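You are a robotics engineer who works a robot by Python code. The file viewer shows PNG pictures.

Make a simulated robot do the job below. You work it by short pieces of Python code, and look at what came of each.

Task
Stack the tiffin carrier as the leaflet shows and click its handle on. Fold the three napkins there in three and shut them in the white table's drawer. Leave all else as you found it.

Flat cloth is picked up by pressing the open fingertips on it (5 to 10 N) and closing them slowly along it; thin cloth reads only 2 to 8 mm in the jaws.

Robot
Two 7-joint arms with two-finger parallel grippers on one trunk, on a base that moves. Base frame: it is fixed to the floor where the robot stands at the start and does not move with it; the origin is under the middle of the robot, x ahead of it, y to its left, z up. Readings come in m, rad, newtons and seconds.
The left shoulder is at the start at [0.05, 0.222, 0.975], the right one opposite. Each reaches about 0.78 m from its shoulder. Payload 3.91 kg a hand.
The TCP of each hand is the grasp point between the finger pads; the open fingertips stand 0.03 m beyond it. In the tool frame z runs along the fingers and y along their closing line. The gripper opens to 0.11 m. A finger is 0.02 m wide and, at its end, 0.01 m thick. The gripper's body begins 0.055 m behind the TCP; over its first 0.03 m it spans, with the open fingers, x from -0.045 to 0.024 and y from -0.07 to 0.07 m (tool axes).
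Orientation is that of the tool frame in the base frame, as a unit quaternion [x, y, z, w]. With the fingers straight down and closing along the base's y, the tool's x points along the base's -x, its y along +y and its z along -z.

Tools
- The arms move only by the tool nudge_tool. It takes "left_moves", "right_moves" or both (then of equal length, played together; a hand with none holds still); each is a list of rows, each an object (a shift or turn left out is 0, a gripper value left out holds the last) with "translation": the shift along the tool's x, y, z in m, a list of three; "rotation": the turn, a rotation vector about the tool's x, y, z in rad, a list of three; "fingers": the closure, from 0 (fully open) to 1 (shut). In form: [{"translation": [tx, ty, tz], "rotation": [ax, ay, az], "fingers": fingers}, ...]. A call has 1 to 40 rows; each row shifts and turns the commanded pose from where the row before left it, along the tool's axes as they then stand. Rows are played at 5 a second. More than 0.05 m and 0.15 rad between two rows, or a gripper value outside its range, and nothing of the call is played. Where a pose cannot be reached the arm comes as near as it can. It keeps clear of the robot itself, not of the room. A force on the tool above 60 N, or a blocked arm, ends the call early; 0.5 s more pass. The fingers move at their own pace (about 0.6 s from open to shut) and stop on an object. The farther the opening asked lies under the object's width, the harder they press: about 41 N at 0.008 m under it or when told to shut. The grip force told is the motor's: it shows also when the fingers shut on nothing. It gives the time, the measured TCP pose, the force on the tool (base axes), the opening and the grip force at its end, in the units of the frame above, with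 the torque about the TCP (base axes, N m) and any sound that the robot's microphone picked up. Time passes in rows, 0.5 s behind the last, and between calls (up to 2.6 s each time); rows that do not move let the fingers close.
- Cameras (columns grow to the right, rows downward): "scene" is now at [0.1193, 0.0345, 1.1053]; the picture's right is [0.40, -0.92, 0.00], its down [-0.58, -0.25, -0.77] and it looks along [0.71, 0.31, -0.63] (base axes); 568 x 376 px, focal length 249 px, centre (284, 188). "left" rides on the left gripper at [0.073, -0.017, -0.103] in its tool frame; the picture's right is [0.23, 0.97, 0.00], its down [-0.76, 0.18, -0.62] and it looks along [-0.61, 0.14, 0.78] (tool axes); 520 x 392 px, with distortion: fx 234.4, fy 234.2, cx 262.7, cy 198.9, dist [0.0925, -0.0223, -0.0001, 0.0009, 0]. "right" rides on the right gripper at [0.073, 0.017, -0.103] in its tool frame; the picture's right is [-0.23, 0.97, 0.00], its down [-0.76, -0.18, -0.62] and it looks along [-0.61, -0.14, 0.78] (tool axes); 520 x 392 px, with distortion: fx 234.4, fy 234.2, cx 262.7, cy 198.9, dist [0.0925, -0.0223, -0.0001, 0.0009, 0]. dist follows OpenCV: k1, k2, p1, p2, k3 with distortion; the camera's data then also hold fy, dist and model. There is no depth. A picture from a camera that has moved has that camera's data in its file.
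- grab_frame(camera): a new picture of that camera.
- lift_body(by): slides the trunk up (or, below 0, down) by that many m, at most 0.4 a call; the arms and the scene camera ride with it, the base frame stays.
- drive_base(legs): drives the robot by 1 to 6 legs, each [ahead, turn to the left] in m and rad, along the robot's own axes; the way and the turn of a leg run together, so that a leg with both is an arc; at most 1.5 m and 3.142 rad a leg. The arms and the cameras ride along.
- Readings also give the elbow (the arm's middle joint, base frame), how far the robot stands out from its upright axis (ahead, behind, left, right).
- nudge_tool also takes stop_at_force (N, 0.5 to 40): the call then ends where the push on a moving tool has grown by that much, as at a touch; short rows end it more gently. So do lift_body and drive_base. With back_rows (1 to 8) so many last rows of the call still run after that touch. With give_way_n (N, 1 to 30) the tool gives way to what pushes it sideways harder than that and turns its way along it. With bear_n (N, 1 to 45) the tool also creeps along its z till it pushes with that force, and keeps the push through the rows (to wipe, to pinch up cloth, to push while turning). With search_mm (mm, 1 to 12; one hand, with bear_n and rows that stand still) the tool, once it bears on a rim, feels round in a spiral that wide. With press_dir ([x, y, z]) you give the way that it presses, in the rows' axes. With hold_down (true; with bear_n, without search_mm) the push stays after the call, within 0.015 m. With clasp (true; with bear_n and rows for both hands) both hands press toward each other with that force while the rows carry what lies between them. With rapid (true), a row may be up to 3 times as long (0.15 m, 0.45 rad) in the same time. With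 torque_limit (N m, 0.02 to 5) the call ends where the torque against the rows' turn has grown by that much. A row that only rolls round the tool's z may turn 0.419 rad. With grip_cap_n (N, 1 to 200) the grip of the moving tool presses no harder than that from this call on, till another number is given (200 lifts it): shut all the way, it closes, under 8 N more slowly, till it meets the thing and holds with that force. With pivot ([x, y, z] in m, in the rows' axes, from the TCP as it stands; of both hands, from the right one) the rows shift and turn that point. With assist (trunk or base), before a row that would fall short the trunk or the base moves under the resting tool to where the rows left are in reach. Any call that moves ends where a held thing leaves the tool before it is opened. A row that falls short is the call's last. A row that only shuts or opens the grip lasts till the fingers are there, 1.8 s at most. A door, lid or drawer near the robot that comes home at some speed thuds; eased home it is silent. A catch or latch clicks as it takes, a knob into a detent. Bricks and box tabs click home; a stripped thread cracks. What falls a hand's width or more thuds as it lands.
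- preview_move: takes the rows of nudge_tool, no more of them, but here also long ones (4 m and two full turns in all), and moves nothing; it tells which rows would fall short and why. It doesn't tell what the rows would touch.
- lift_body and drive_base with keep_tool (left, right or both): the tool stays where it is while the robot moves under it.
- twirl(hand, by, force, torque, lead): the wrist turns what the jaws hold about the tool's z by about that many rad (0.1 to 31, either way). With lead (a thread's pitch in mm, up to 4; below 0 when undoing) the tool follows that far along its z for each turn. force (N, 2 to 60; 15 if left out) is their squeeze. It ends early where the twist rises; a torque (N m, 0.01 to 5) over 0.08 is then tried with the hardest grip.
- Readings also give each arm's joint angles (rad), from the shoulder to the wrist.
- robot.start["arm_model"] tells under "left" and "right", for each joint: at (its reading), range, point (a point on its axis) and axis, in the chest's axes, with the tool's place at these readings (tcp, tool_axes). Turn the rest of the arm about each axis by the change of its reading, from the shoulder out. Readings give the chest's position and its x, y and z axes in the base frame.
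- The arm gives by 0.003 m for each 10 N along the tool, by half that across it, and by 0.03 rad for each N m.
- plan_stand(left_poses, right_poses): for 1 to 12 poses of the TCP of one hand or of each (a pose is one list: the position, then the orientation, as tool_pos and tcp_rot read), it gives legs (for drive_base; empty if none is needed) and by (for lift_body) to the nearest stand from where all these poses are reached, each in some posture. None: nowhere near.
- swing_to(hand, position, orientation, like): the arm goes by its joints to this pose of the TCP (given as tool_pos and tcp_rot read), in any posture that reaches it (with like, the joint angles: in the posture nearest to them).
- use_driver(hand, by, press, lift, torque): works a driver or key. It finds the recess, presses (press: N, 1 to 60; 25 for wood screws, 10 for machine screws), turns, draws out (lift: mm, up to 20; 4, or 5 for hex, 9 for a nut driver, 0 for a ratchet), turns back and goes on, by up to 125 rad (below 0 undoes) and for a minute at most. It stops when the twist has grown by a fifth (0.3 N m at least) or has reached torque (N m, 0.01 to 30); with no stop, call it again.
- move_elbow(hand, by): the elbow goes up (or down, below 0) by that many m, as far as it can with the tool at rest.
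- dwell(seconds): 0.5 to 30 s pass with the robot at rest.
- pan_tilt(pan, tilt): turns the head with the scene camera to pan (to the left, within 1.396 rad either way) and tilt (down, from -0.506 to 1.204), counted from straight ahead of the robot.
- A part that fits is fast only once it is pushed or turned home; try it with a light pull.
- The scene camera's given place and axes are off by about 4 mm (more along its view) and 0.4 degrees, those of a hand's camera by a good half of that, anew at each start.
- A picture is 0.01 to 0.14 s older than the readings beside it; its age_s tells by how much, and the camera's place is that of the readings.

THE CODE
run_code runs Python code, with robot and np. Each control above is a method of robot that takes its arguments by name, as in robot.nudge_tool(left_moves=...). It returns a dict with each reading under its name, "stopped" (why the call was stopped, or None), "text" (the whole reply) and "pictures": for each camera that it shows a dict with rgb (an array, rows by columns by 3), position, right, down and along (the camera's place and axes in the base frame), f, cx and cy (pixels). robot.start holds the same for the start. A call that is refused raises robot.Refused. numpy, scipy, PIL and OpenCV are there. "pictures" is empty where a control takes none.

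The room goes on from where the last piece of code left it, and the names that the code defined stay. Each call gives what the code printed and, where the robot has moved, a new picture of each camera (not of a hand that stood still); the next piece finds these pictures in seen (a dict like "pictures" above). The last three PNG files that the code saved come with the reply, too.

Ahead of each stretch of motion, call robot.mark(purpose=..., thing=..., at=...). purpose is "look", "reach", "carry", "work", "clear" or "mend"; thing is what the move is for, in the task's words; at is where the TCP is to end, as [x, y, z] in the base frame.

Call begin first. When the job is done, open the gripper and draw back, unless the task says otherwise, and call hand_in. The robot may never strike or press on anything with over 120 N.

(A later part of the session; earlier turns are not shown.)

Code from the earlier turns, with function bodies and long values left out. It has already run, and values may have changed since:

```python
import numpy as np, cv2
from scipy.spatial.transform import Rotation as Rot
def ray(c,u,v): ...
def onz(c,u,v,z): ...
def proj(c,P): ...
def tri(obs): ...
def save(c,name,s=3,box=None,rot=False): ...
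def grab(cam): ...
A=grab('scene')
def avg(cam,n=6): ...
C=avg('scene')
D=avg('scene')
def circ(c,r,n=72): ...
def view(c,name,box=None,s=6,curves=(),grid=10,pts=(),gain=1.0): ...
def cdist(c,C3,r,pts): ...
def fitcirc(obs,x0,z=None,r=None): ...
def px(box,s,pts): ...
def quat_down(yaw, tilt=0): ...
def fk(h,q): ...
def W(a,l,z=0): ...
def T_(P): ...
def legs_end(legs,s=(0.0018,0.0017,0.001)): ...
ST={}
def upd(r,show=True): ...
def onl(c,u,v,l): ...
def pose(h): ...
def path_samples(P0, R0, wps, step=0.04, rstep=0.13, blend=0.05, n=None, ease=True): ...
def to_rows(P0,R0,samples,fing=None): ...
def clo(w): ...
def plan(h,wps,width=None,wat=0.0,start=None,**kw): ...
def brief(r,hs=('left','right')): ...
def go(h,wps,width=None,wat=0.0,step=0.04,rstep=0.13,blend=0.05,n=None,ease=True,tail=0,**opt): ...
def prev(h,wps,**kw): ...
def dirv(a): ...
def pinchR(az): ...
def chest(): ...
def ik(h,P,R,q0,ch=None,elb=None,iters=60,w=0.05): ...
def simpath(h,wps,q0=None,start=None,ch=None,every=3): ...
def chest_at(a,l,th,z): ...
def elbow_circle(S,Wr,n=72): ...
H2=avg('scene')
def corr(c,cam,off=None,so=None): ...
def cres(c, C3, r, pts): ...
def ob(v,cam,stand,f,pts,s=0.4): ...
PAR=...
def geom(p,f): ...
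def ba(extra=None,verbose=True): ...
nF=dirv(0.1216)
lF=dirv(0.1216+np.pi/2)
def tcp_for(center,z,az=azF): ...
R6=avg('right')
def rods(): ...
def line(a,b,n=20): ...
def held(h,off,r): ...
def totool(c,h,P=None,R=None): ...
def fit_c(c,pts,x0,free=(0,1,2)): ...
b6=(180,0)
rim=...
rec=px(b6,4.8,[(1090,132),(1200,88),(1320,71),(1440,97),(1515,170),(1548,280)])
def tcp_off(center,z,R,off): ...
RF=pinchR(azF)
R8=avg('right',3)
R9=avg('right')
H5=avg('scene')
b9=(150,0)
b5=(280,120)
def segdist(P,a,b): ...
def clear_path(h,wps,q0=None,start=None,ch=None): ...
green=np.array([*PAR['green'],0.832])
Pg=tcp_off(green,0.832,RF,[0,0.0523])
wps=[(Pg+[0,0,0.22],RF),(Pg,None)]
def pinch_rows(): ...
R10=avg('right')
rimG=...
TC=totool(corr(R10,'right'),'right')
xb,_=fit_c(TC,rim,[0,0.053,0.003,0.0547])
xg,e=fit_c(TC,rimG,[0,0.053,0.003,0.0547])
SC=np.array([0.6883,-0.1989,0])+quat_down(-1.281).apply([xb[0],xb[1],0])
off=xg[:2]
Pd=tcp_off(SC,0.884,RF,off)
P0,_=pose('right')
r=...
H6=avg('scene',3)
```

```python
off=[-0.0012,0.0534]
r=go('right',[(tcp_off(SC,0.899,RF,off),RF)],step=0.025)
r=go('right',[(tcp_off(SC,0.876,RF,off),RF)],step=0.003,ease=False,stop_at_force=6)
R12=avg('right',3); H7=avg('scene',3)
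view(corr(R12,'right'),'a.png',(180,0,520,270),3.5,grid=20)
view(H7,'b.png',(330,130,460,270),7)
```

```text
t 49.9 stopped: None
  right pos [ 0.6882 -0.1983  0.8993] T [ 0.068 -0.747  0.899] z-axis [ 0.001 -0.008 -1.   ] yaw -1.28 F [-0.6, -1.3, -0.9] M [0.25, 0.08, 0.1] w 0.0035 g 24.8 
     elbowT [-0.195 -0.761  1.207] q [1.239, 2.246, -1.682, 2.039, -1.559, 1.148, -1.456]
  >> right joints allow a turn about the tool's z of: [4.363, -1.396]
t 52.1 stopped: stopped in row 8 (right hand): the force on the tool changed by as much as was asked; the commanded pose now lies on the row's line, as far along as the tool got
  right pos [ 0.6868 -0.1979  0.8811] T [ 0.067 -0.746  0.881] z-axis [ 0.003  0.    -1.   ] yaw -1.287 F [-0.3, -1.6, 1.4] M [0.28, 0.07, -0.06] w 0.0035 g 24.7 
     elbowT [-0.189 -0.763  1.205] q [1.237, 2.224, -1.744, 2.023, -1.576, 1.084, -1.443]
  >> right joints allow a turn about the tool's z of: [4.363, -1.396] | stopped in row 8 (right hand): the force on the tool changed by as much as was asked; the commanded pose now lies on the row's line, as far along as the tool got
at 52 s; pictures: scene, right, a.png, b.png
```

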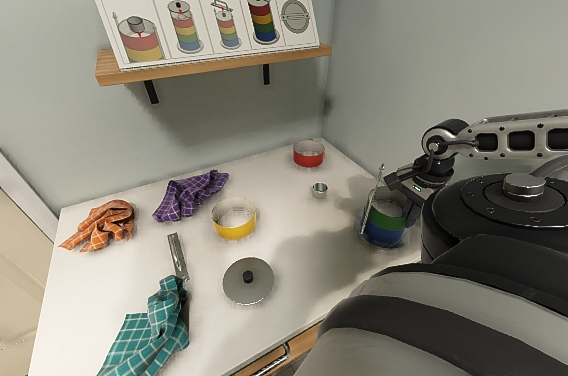

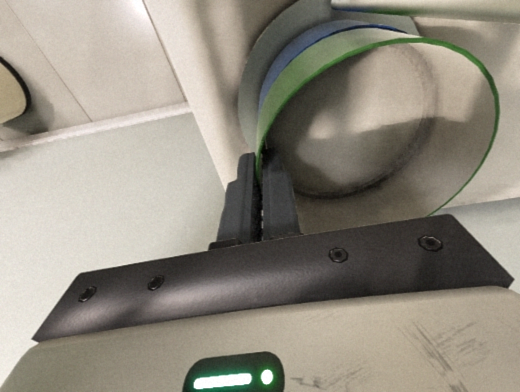

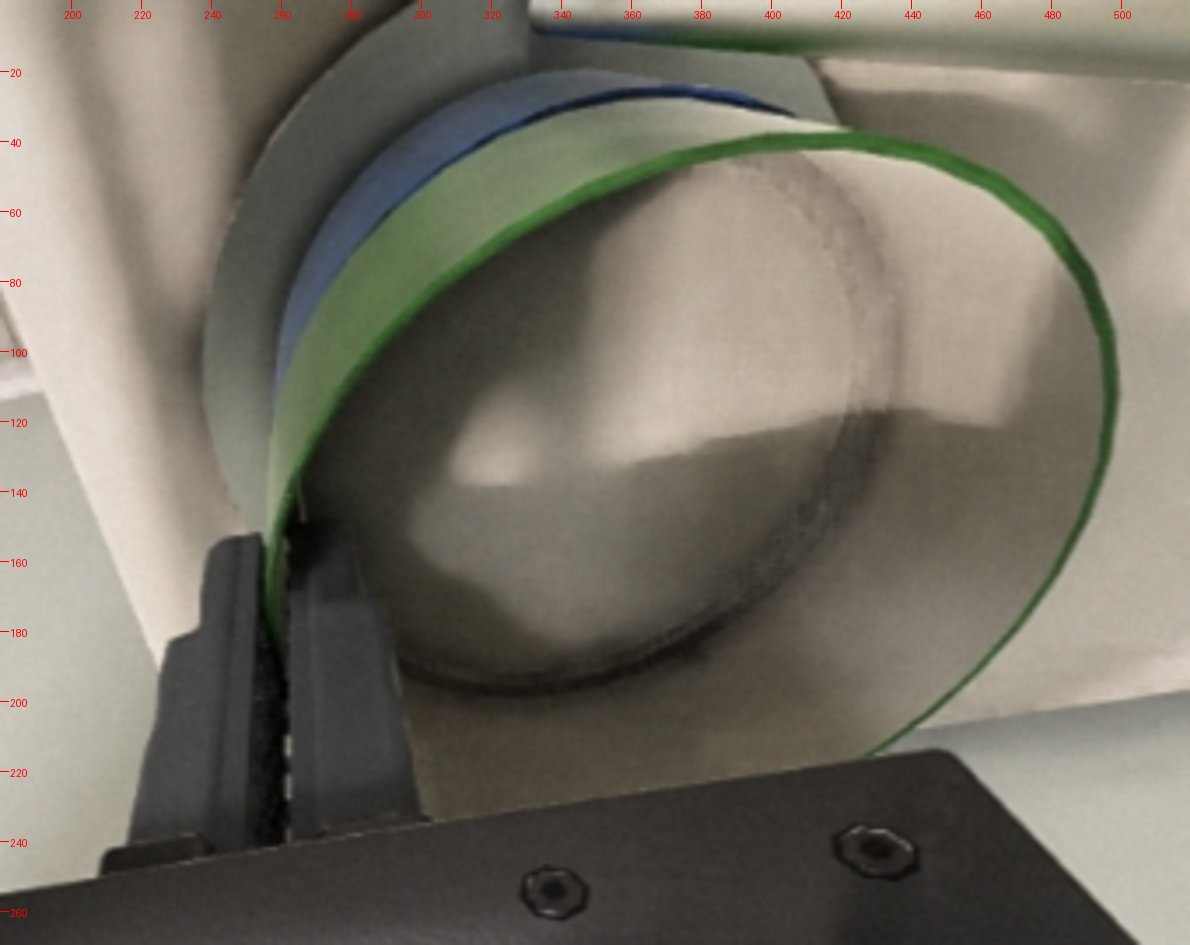

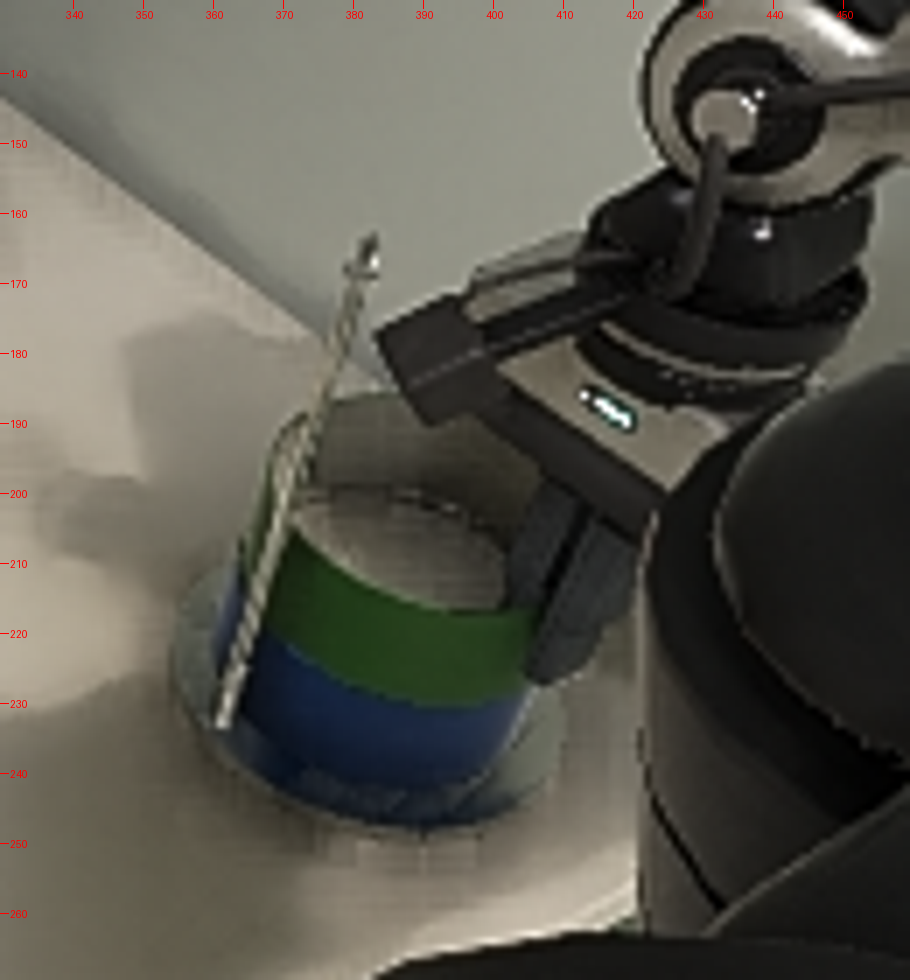

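```python
yellow=np.array([*PAR['yellow'],0.832]); Pg=tcp_off(yellow,0.832,RF,[0,0.0527])
P0,R0=pose('right')
robot.mark(purpose="clear",thing="green tin",at=(P0+[0,0,0.08]).round(3).tolist())
r=brief(robot.nudge_tool(right_moves=[{'fingers':clo(0.028)},{}]+plan('right',[(P0+[0,0,0.05],RF),(P0+[-0.025,0,0.095],None)],step=0.035,blend=0.02)),('right',))
R13=avg('right',3)
robot.mark(purpose="reach",thing="yellow tin",at=Pg.round(3).tolist())
r=go('right',[(P0+[-0.025,0.11,0.095],RF),(Pg+[0,0,0.085],None),(Pg+[0,0,0.06],None)],blend=0.05,step=0.04)
R14=avg('right',3); H8=avg('scene',3)
view(corr(R14,'right'),'a.png',(180,0,520,270),4,grid=20,curves=[circ([*PAR['yellow'],0.8295],0.0547)])
view(corr(R13,'right'),'b.png',(180,0,520,270),3,grid=20,curves=[circ([*SC[:2],0.8786],0.0547),circ([*SC[:2],0.8336],0.0547)])
```

```text
t 53.9 stopped: None
  right pos [ 0.6625 -0.1982  0.9766] T [ 0.043 -0.74   0.977] z-axis [-0.003  0.002 -1.   ] yaw -1.28 F [0.4, -0.7, -0.5] M [0.12, 0.1, -0.08] w 0.0285 g 0.0 
     elbowT [-0.239 -0.743  1.228] q [1.22, 2.417, -1.44, 2.135, -1.4, 1.346, -1.52]
  >> right joints allow a turn about the tool's z of: [4.887, -1.396]
t 56.8 stopped: None
  right pos [0.784  0.1749 0.892 ] T [ 0.258 -0.412  0.892] z-axis [ 0.003 -0.002 -1.   ] yaw -1.277 F [-0.2, -0.4, -0.5] M [0.14, 0.14, 0.06] w 0.0285 g 0.1 
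     elbowT [ 0.099 -0.653  1.088] q [1.121, 1.044, -1.229, 1.778, -1.799, 1.567, -0.539]
  >> right joints allow a turn about the tool's z of: [3.491, -2.443]
at 57 s; pictures: scene, right, a.png, b.png
```

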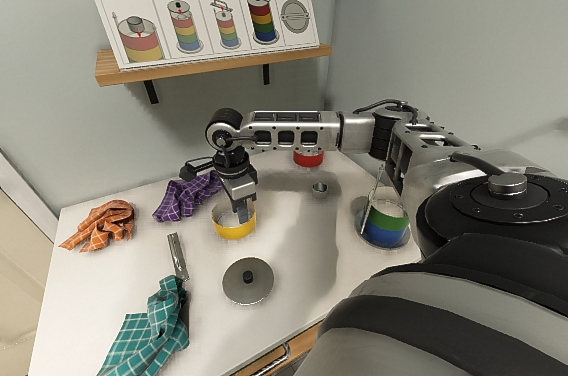

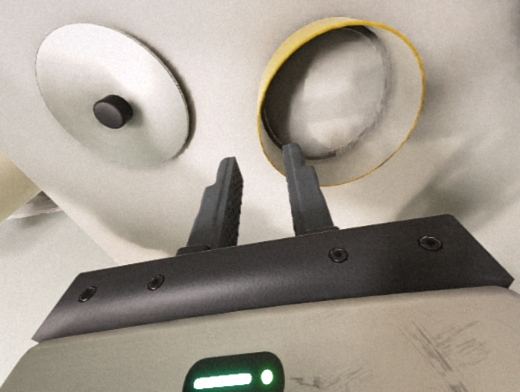

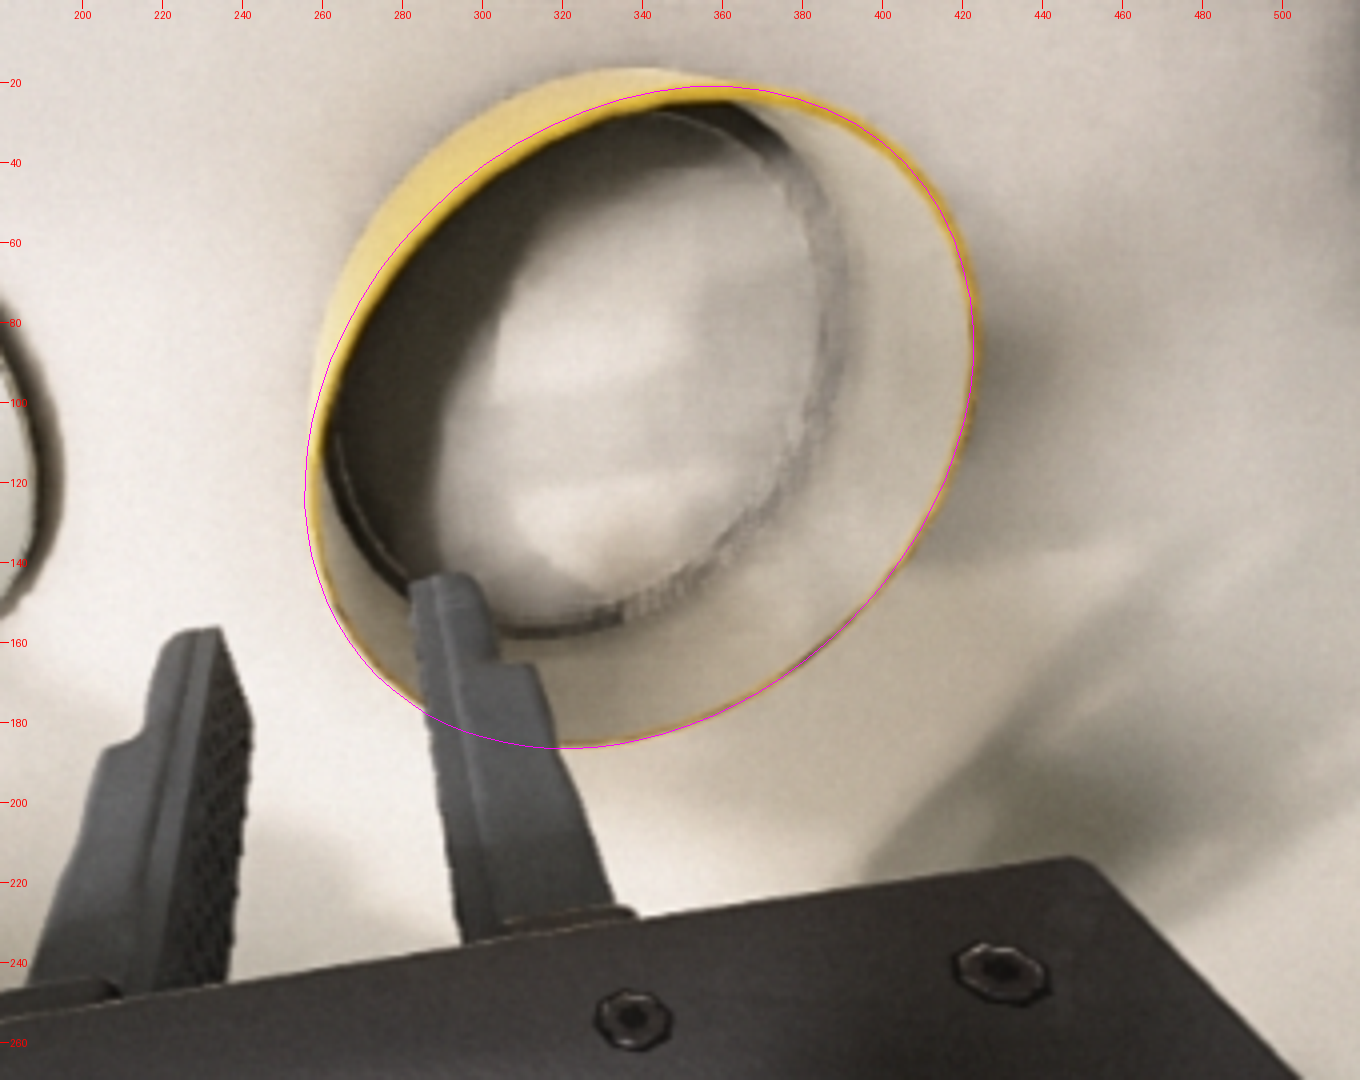

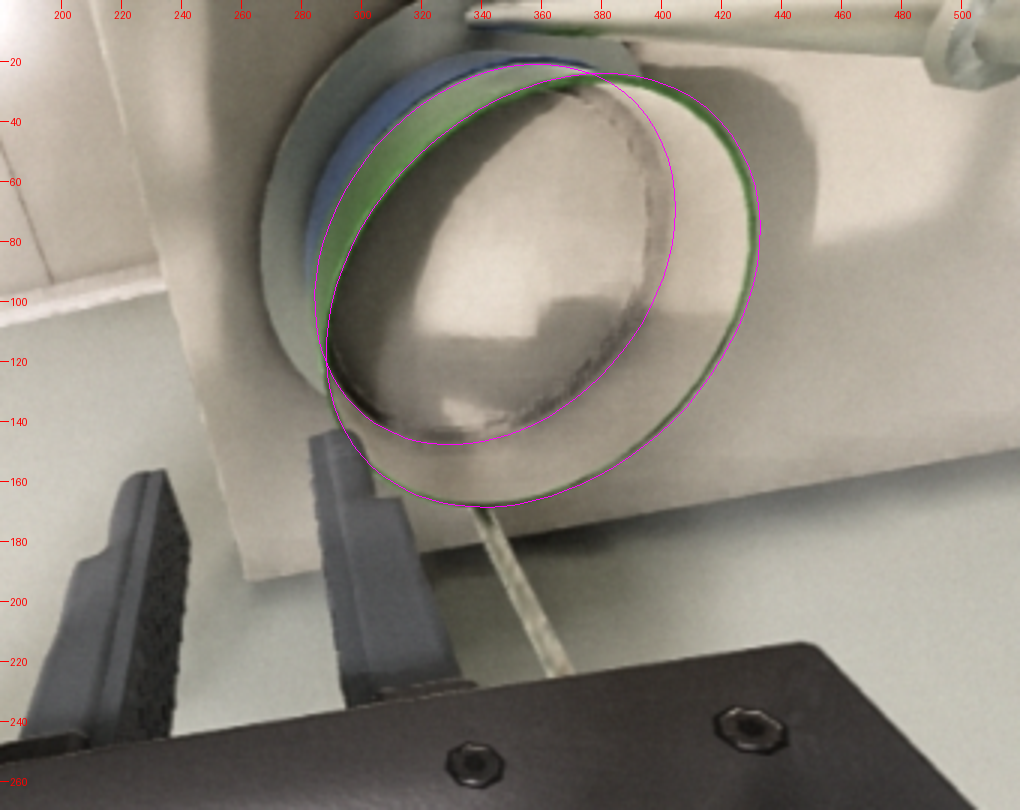

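```python
r=brief(robot.move_elbow(hand='right',by=0.08),('right',))
r=go('right',[(Pg+[0.001,0,0],RF)],step=0.03)
if r['stopped'] is None:
    r=brief(robot.nudge_tool(right_moves=pinch_rows()),('right',))
R15=avg('right'); H9=avg('scene',3)
view(totool(corr(R15,'right'),'right'),'a.png',(180,0,520,270),4.8,curves=[circ([xb[0],xb[1],xb[2]],0.0547)],grid=20)
view(corr(H9,'scene'),'b.png',(330,110,460,270),6,curves=[line(*x) for x in rods()])
```

```text
t 58.1 stopped: None
  right pos [0.7836 0.175  0.8921] T [ 0.258 -0.412  0.892] z-axis [ 0.004 -0.001 -1.   ] yaw -1.28 F [0.1, -0.6, 0.8] M [0.14, 0.11, -0.07] w 0.0285 g 0.0 
     elbowT [ 0.112 -0.648  1.163] q [1.665, 1.042, -1.932, 1.78, -1.587, 1.286, -0.503]
t 59.4 stopped: None
  right pos [0.7846 0.1748 0.8316] T [ 0.259 -0.412  0.832] z-axis [-0.007  0.    -1.   ] yaw -1.287 F [-0.5, -0.2, 0.3] M [-0.03, 0.13, -0.04] w 0.0285 g 0.1 
     elbowT [ 0.122 -0.634  1.144] q [1.571, 0.986, -2.007, 1.7, -1.625, 1.14, -0.503]
  >> right joints allow a turn about the tool's z of: [3.491, -2.443]
t 60.9 stopped: None
  right pos [0.7847 0.1751 0.8316] T [ 0.259 -0.412  0.832] z-axis [-0.002  0.001 -1.   ] yaw -1.287 F [-1.2, -1.2, 0.8] M [0.16, 0.02, -0.08] w 0.0012 g 24.5 
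     elbowT [ 0.121 -0.635  1.144] q [1.571, 0.988, -2.009, 1.703, -1.63, 1.138, -0.499]
  >> right joints allow a turn about the tool's z of: [3.491, -2.443]
at 61 s; pictures: scene, right, a.png, b.png
```

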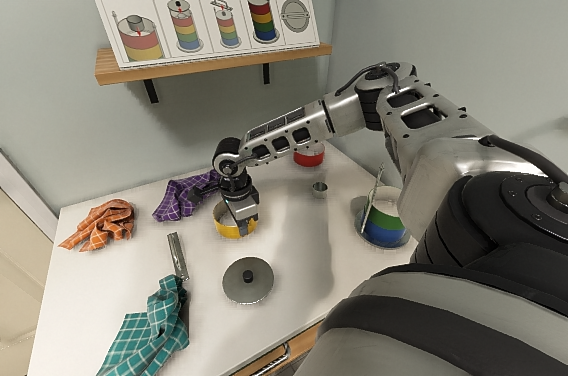

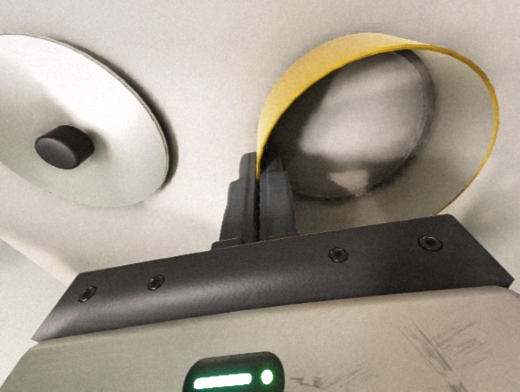

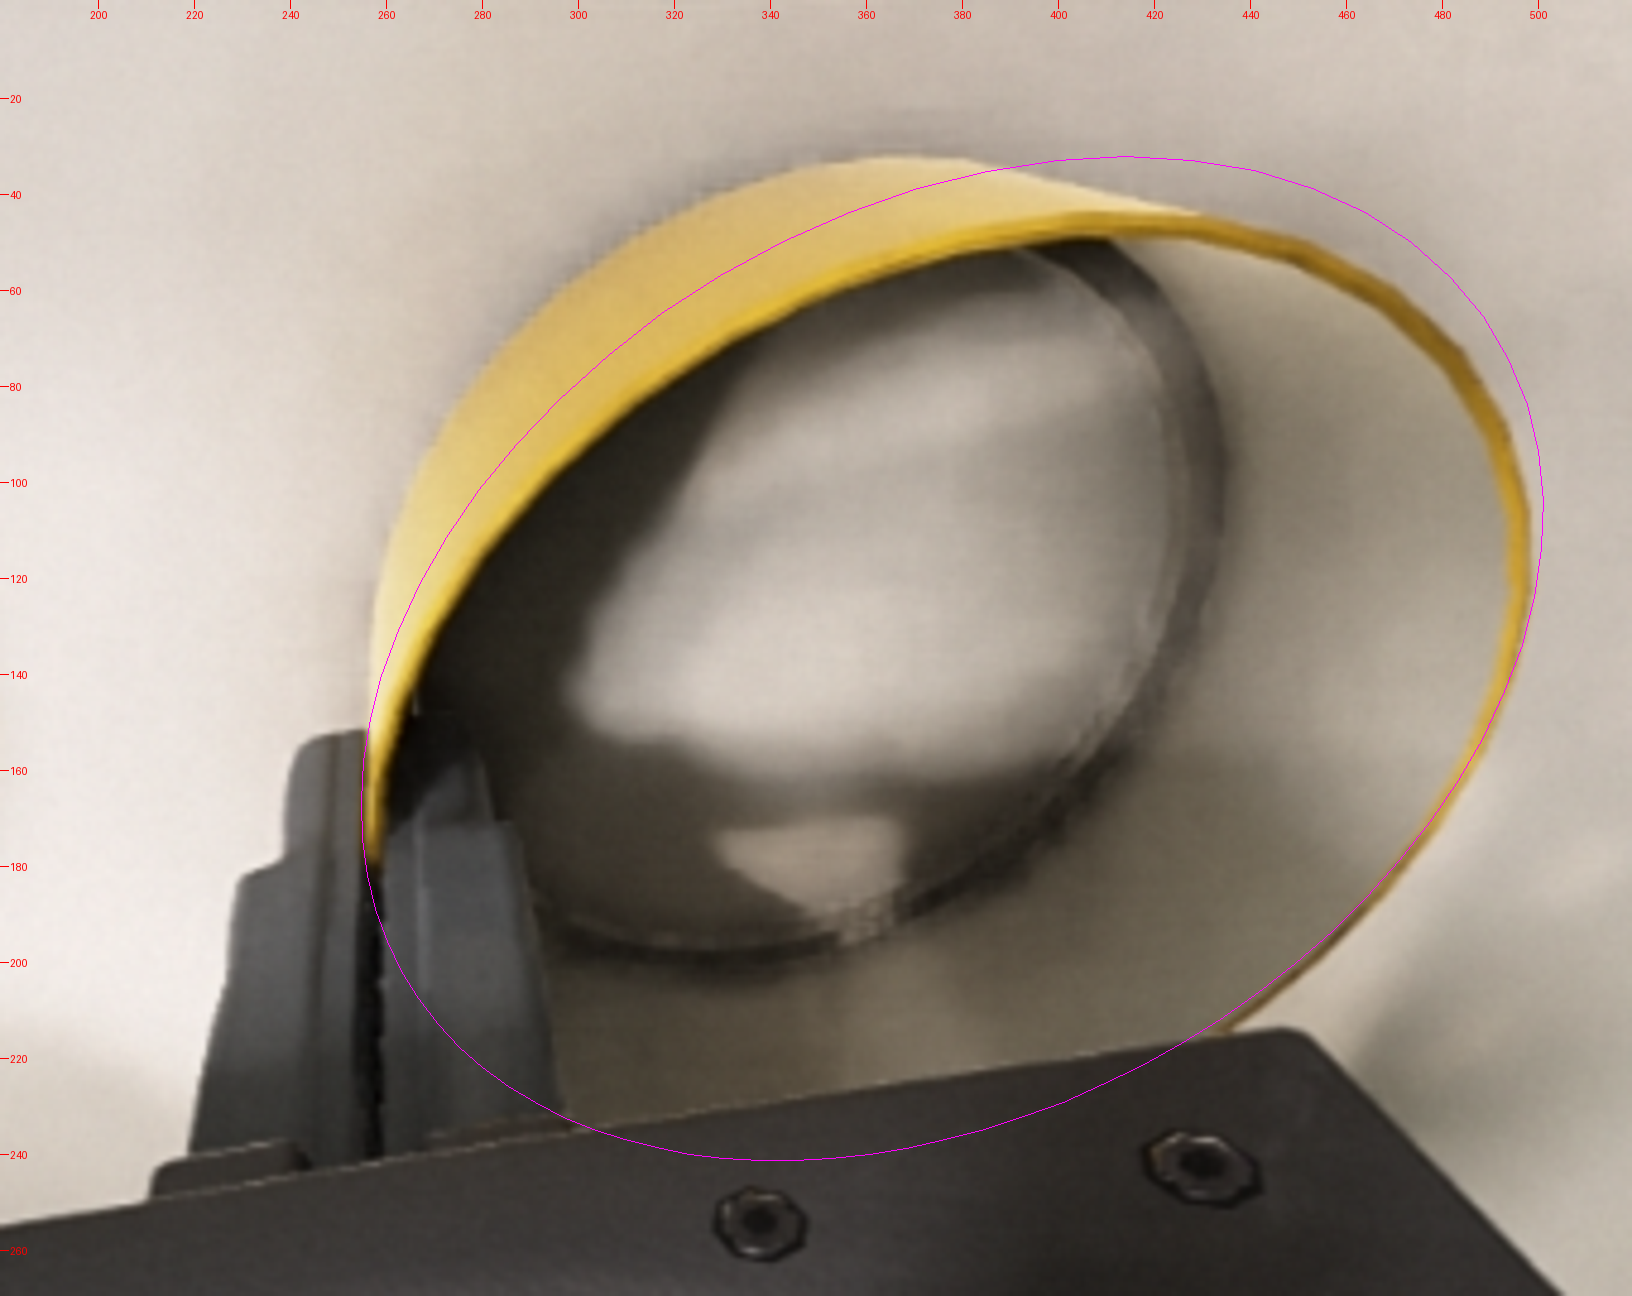

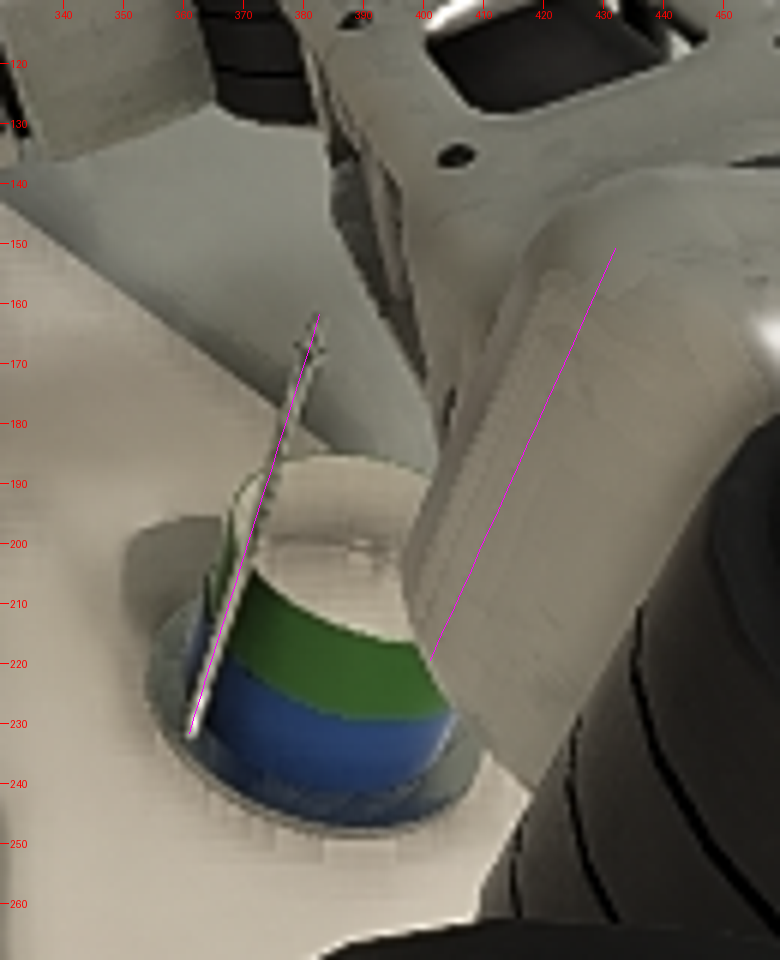

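```python
rimY=px(b6,4.8,[(390,705),(480,535),(640,385),(900,245),(1130,210),(1310,240),(1465,350),(1531,540),(1490,740),(1380,900),(1240,1026)])
xy_,e=fit_c(TC,rimY,[0,0.053,0.003,0.0547]); print(xy_,e)
xy2,e=fit_c(TC,rimY,[0,0.053,0.0022,0.0547],(0,1)); print(xy2,e)
off=(xy_[:2]+xy2[:2])/2
SC=np.array([0.7385,-0.1837,0])
P0,_=pose('right')
robot.mark(purpose="carry",thing="yellow tin",at=tcp_off(SC,0.926,RF,off).round(3).tolist())
r=go('right',[(P0+[0,0,0.05],RF),(tcp_off(SC-0.082*nF+0.13*lF,0.95,RF,off),None),(tcp_off(SC-0.082*nF,0.95,RF,off),None),(tcp_off(SC,0.948,RF,off),None),(tcp_off(SC,0.939,RF,off),None)],step=0.033,blend=0.03)
R16=avg('right',3)
if r['stopped'] is None:
    r=go('right',[(tcp_off(SC,0.920,RF,off),RF)],step=0.003,ease=False,stop_at_force=6)
R17=avg('right',3); H10=avg('scene',3)
view(corr(R17,'right'),'a.png',(180,0,520,270),3.5,grid=20)
view(H10,'b.png',(330,130,460,270),7)
```

```text
[-0.00325347  0.05298617  0.0022028   0.0547    ] [-0.3 -0.4  1.  -0.1  0.1 -0.3 -0.2  0.3 -0.2  0.4 -0.1]
[-0.00325293  0.05298448  0.0022      0.0547    ] [-0.3 -0.4  1.  -0.1  0.1 -0.3 -0.2  0.3 -0.2  0.4 -0.1]
t 63.4 stopped: None
  right pos [ 0.6411 -0.0138  0.933 ] T [ 0.071 -0.557  0.933] z-axis [-0.006 -0.001 -1.   ] yaw -1.277 F [0.5, -0.9, 0.2] M [0.25, 0.25, -0.02] w 0.0012 g 24.6 
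     elbowT [-0.121 -0.772  1.126] q [1.792, 1.977, -1.894, 2.51, -1.712, 1.574, -0.689]
  >> right hand out of reach, approached as far as the arm can: row 10 (row 10: joint 4 at its end (1 is at the shoulder); short by 0.006 m and 0.0 rad) | right joints allow a turn about the tool's z of: [3.665, -2.269]
Traceback (most recent call last):
  File "code34", line 12, in <module>
    r=go('right',[(tcp_off(SC,0.920,RF,off),RF)],step=0.003,ease=False,stop_at_force=6)
  File "code14", line 56, in go
    assert len(rows)<=40,len(rows)
           ^^^^^^^^^^^^^
AssertionError: 63
at 63 s; pictures: scene, right
```

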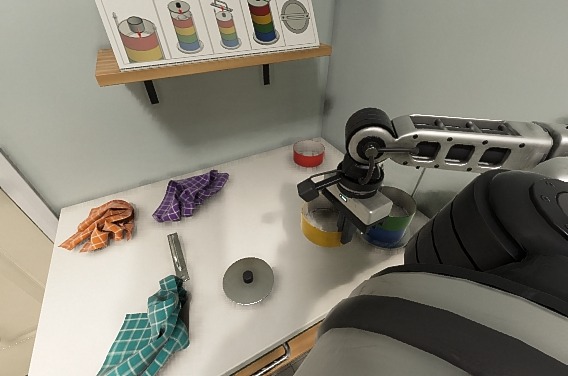

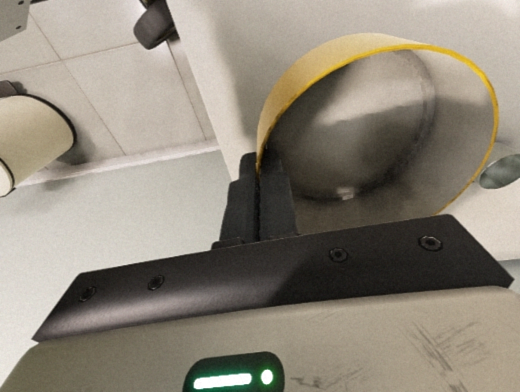

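```python
class Short(Exception): pass
def run(left=None,right=None,check=True,**opt):
    kw={}
    if left is not None: kw['left_moves']=left
    if right is not None: kw['right_moves']=right
    if check:
        p=robot.preview_move(**kw)
        if 'every row is in reach' not in p['text']: raise Short('PREVIEW: '+p['text'])
    r=brief(robot.nudge_tool(**kw,**opt),tuple(h for h in('left','right') if h+'_moves' in kw))
    if 'out of reach' in r['text']: raise Short('fell short')
    if r['stopped'] and 'stop_at_force' not in opt and 'torque_limit' not in opt: raise Short('stopped: '+r['stopped'])
    return r
def go(h,wps,width=None,wat=0.0,step=0.04,rstep=0.13,blend=0.05,n=None,ease=True,tail=0,pre=(),post=(),check=True,**opt):
    rows=list(pre)+plan(h,wps,width,wat,step=step,rstep=rstep,blend=blend,n=n,ease=ease)+[{} for _ in range(tail)]+list(post)
    assert len(rows)<=40,len(rows)
    return run(**{h:rows},check=check,**opt)
P0,_=pose('right')
r=go('right',[(P0+[0.02,-0.015,0.145],RF),(tcp_off(SC,1.085,RF,off),None),(tcp_off(SC,1.03,RF,off),None),(tcp_off(SC,0.941,RF,off),None)],step=0.03,blend=0.025)
R16=avg('right',3)
r=go('right',[(tcp_off(SC,0.920,RF,off),RF)],step=0.003,ease=False,stop_at_force=6)
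R17=avg('right',3); H10=avg('scene',3)
view(corr(R17,'right'),'a.png',(180,0,520,270),3.5,grid=20)
view(H10,'b.png',(330,130,460,270),7)
```

```text
t 67.1 stopped: None
  right pos [ 0.687  -0.1952  0.9405] T [ 0.068 -0.744  0.94 ] z-axis [ 0.  0. -1.] yaw -1.287 F [-0.5, 0.0, -1.7] M [-0.05, -0.04, -0.03] w 0.0012 g 25.0 
     elbowT [-0.213 -0.759  1.198] q [1.325, 2.299, -1.571, 2.066, -1.511, 1.332, -1.468]
  >> right joints allow a turn about the tool's z of: [4.538, -1.396]
t 69.1 stopped: stopped in row 7 (right hand): the force on the tool changed by as much as was asked; the commanded pose now lies on the row's line, as far along as the tool got
  right pos [ 0.6869 -0.1956  0.9254] T [ 0.067 -0.744  0.925] z-axis [ 0.  0. -1.] yaw -1.277 F [0.3, -0.6, 1.2] M [0.09, -0.06, 0.07] w 0.0012 g 24.8 
     elbowT [-0.209 -0.76   1.197] q [1.318, 2.285, -1.621, 2.059, -1.536, 1.281, -1.471]
  >> right joints allow a turn about the tool's z of: [4.363, -1.396] | stopped in row 7 (right hand): the force on the tool changed by as much as was asked; the commanded pose now lies on the row's line, as far along as the tool got
at 69 s; pictures: scene, right, a.png, b.png
```

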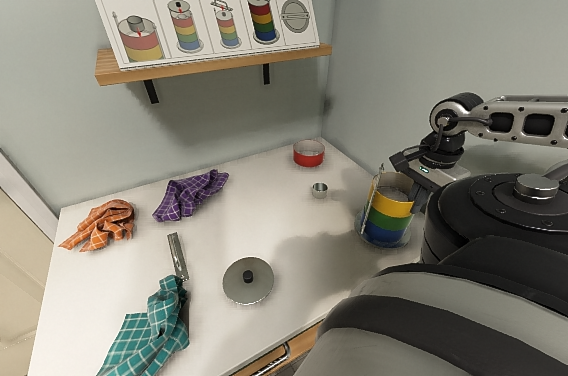

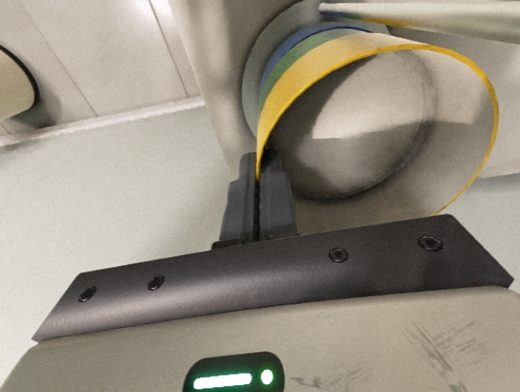

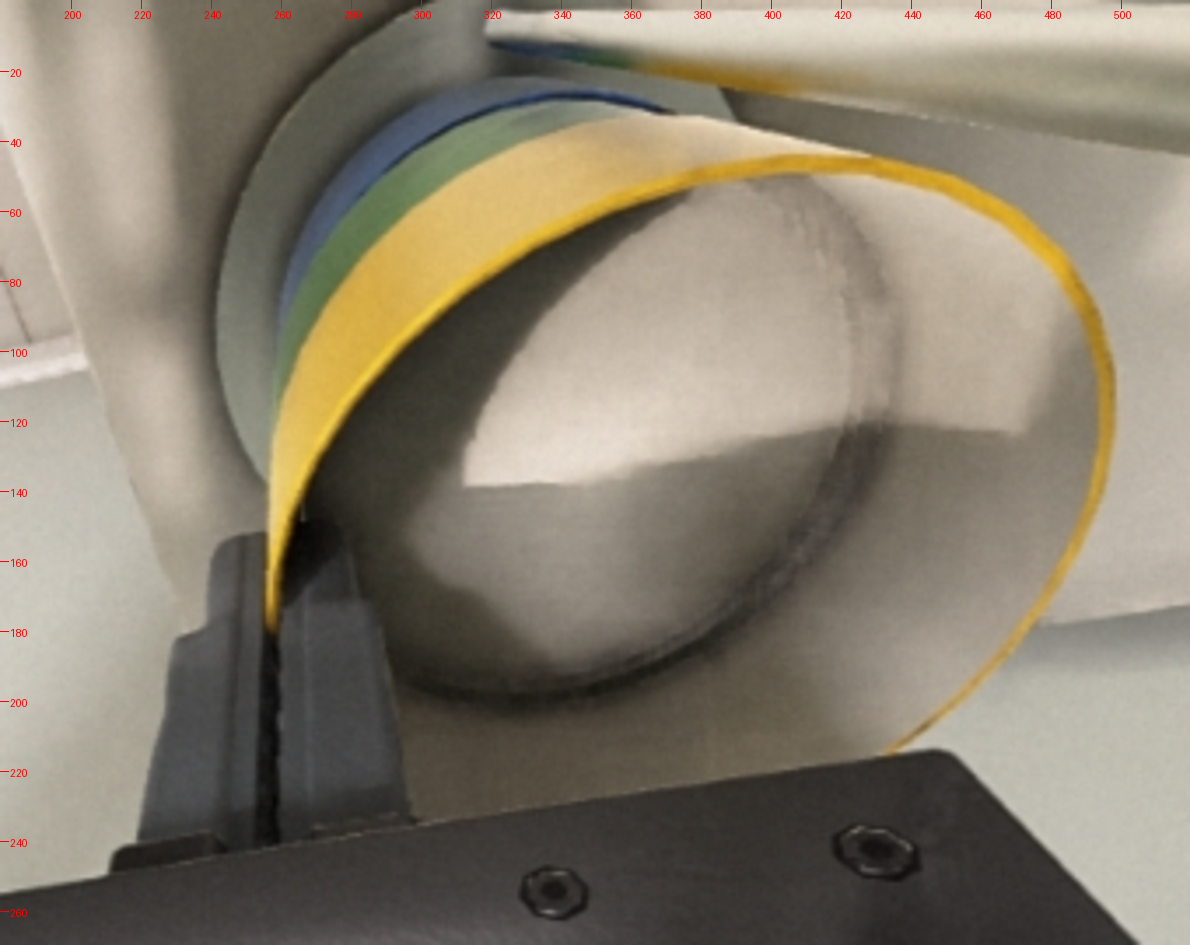

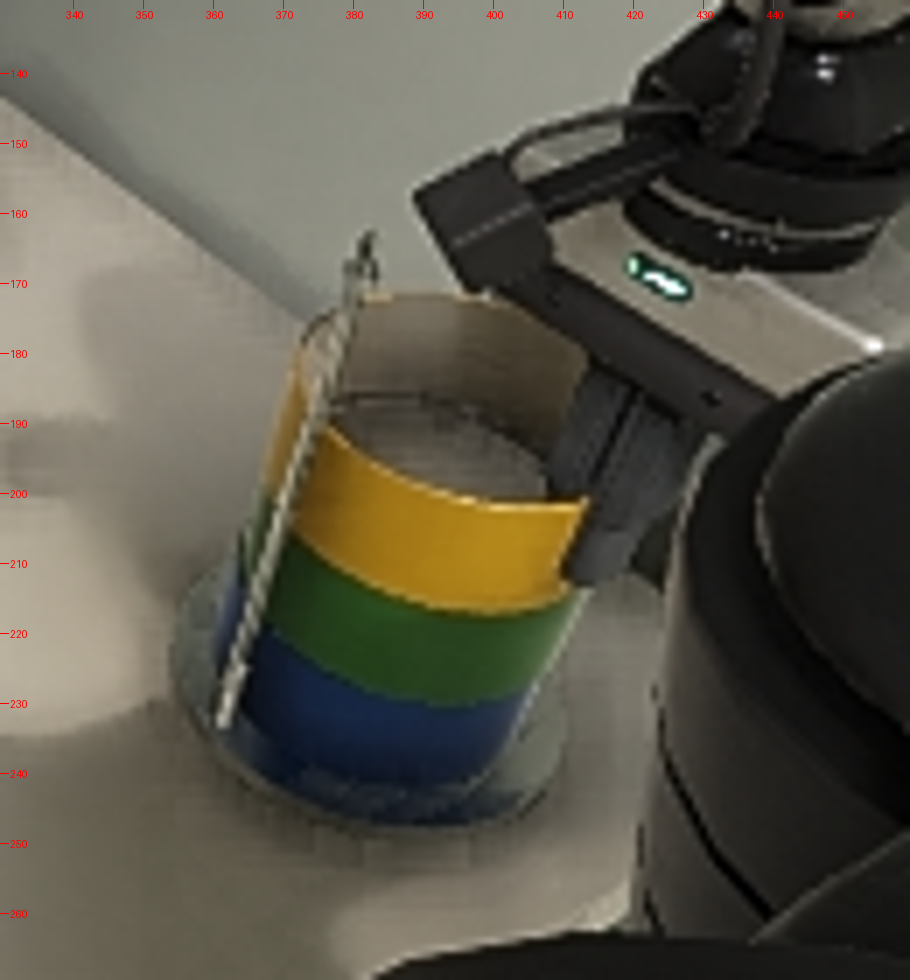

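```python
c_,Rc_=chest(); Sh=c_+Rc_@[0.05,-0.222,0]; print(T_(Sh))
red=np.array([*PAR['red'],0.8295])
def leanR(azy,phi):  # tool y along azy (towards the tin's middle), fingers leaning towards tool +x (camera on top)
    return pinchR(azy)*Rot.from_euler('y',phi)
for d in (0.1,0.25,0.4):
  for phi in (0.55,0.65,0.75):
    azy=np.arctan2(*(red-Sh)[[1,0]])-np.pi/2+d; Rr=leanR(azy,phi)
    P=red-0.0527*dirv(azy)+[0,0,0.0]
    Wr=P-0.19*Rr.apply([0,0,1])
    ec=elbow_circle(Sh,Wr)
    print(d,phi,round(azy,2),Rr.apply([0,0,1]).round(2),T_(Wr).round(3),round(np.linalg.norm(Wr-Sh),3), None if ec is None else np.round([np.linalg.norm(ec-rods()[0][1],axis=1).min(),ec[:,2].max()],3))
print('shelf',[T_(tri(o)[0]).round(3) for o in ([(C,207,190),(D,194.5,38),(H2,95.5,78)],[(D,365,31),(H2,333,45.5),(A,251,19)],[(D,319,65),(H2,267,85),(C,315,207)])])
```

```text
[-0.13058771 -0.47506231  1.1531222 ]
0.1 0.55 -1.62 [ 0.52 -0.03 -0.85] [ 0.407 -0.664  0.991] 0.592 None
0.1 0.65 -1.62 [ 0.6  -0.03 -0.8 ] [ 0.392 -0.66   0.981] 0.58 [0.092 1.109]
0.1 0.75 -1.62 [ 0.68 -0.03 -0.73] [ 0.378 -0.655  0.969] 0.57 [0.074 1.126]
0.25 0.55 -1.47 [ 0.52  0.05 -0.85] [ 0.395 -0.677  0.991] 0.586 [0.112 1.087]
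0.25 0.65 -1.47 [ 0.6   0.06 -0.8 ] [ 0.38  -0.674  0.981] 0.575 [0.076 1.123]
0.25 0.75 -1.47 [ 0.68  0.07 -0.73] [ 0.366 -0.672  0.969] 0.565 [0.068 1.135]
0.4 0.55 -1.32 [ 0.51  0.13 -0.85] [ 0.386 -0.691  0.991] 0.583 [0.091 1.104]
0.4 0.65 -1.32 [ 0.59  0.15 -0.8 ] [ 0.371 -0.691  0.981] 0.572 [0.071 1.128]
0.4 0.75 -1.32 [ 0.66  0.17 -0.73] [ 0.356 -0.691  0.969] 0.563 [0.068 1.137]
shelf [array([ 0.395, -0.239,  1.158]), array([ 0.406, -0.734,  1.16 ]), array([ 0.607, -0.648,  1.027])]
at 69 s; pictures: none, as the robot has not moved
```

```python
def hand_spheres(h,P,R,w=0.03):
    s=1 if h=='right' else -1
    L=[((0.085,0.02*s,-0.118),0.03),((0.05,0.01*s,-0.135),0.02),((0,0,-0.135),0.048),((0,0,-0.19),0.05)]
    for x in (-0.033,0.012):
        for y in (-0.062,-0.02,0.02,0.062):
            for z in (-0.067,-0.095): L.append(((x,y,z),0.014))
    for sg in (-1,1):
        for z in (0.022,0.005,-0.015,-0.04): L.append(((0,sg*(w/2+(0.005 if z>0.01 else 0.009)),z),0.009 if z>0.01 else 0.012))
    return [(P+R.apply(p),r) for p,r in L]
def boxd(p,lo,hi): return np.linalg.norm(np.maximum(0,np.maximum(np.array(lo)-p,p-np.array(hi))))
OBST={}
def room_d(P):
    t=T_(P)
    d={'wall':t[1]+0.915,'back':0.61-t[0],'shelf':boxd(t,(0.395,-0.74,1.135),(0.62,-0.235,1.45)),
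       'brk':min(boxd(t,(0.59,-0.66,1.02),(0.62,-0.635,1.14)),boxd(t,(0.59,-0.34,1.02),(0.62,-0.31,1.14))),
       'rail':boxd(t,(-0.6,-0.92,1.15),(-0.025,-0.855,1.18)),
       'rods':min(segdist(P,*rd) for rd in rods())-0.005}
    for k,(lo,hi) in OBST.items(): d[k]=boxd(t,lo,hi)
    return d
def check_path(h,wps,w=0.03,q0=None,start=None,ch=None,blend=0.05):
    P0,R0=start if start else pose(h); q=np.array(ST[h+'_joint angles']) if q0 is None else q0
    sm,ts,s=path_samples(P0,R0,wps,step=0.02,rstep=0.1,blend=blend); best={}; er=0
    for i,(p,r_) in enumerate(sm):
        q,err,pts=ik(h,p,r_,q,ch); er=max(er,err)
        sp=[(c,r,'hand') for c,r in hand_spheres(h,p,r_,w)]+[(pts[3],0.065,'elbow')]+[(pts[1]+(pts[3]-pts[1])*u,0.055,'upper') for u in (0.3,0.5,0.75)]+[(pts[3]+(pts[5]-pts[3])*u,0.045,'fore') for u in (0.2,0.4,0.6,0.8)]
        for c,r,nm in sp:
            for k,v in room_d(c).items():
                if v-r<best.get(k,(9,))[0]: best[k]=(round(v-r,3),nm,i)
    print({k:(float(v[0]),v[1],v[2]) for k,v in best.items() if v[0]<0.1},'n',len(sm),'ikerr',round(er,4),'q',q.round(2),'elbow',T_(pts[3]).round(3))
    return q
azy=-1.60; phi=0.7; Rr=leanR(azy,phi); zr=Rr.apply([0,0,1])
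Pr=red-0.0527*dirv(azy)+[0,0,0.001]-0.004*dirv(azy+np.pi/2)
P0,R0=pose('right')
wps=[(P0+[0,0,0.125],RF),(W(0.21,-0.71,1.045),leanR(-0.6,0.3)),(W(0.34,-0.66,0.955),leanR(-1.4,0.62)),(Pr-0.085*zr,Rr)]
check_path('right',wps+[(Pr,None)])
robot.mark(purpose="reach",thing="red tin",at=Pr.round(3).tolist())
r=go('right',wps,pre=[{'fingers':clo(0.028)},{}],width=0.036,wat=0.5,blend=0.04)
R18=avg('right',3); H11=avg('scene',3)
view(corr(R18,'right'),'a.png',(150,0,520,280),4,grid=20,curves=[circ(red,0.0547)])
view(corr(H11,'scene'),'b.png',(260,80,470,270),6,curves=[line(*x) for x in rods()])
```

```text
{'wall': (0.08, 'elbow', 17), 'back': (0.085, 'hand', 35), 'shelf': (0.03, 'hand', 26), 'brk': (0.099, 'hand', 35), 'rail': (0.021, 'elbow', 16), 'rods': (0.015, 'elbow', 35)} n 36 ikerr 0.0 q [ 1.06  0.96 -1.29  0.62 -1.95  0.6   0.49] elbow [ 0.106 -0.635  1.067]
t 74.4 stopped: None
  right pos [ 1.033  -0.0344  0.8955] T [ 0.444 -0.679  0.896] z-axis [ 0.644 -0.021 -0.765] yaw -3.169 F [-0.9, -1.0, 1.2] M [0.08, 0.18, 0.1] w 0.0363 g 0.1 
     elbowT [ 0.053 -0.706  1.11 ] q [1.058, 1.293, -1.281, 1.241, -2.164, 0.798, 0.859]
  >> right joints allow a turn about the tool's z of: [2.269, -3.84]
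at 74 s; pictures: scene, right, a.png, b.png
```

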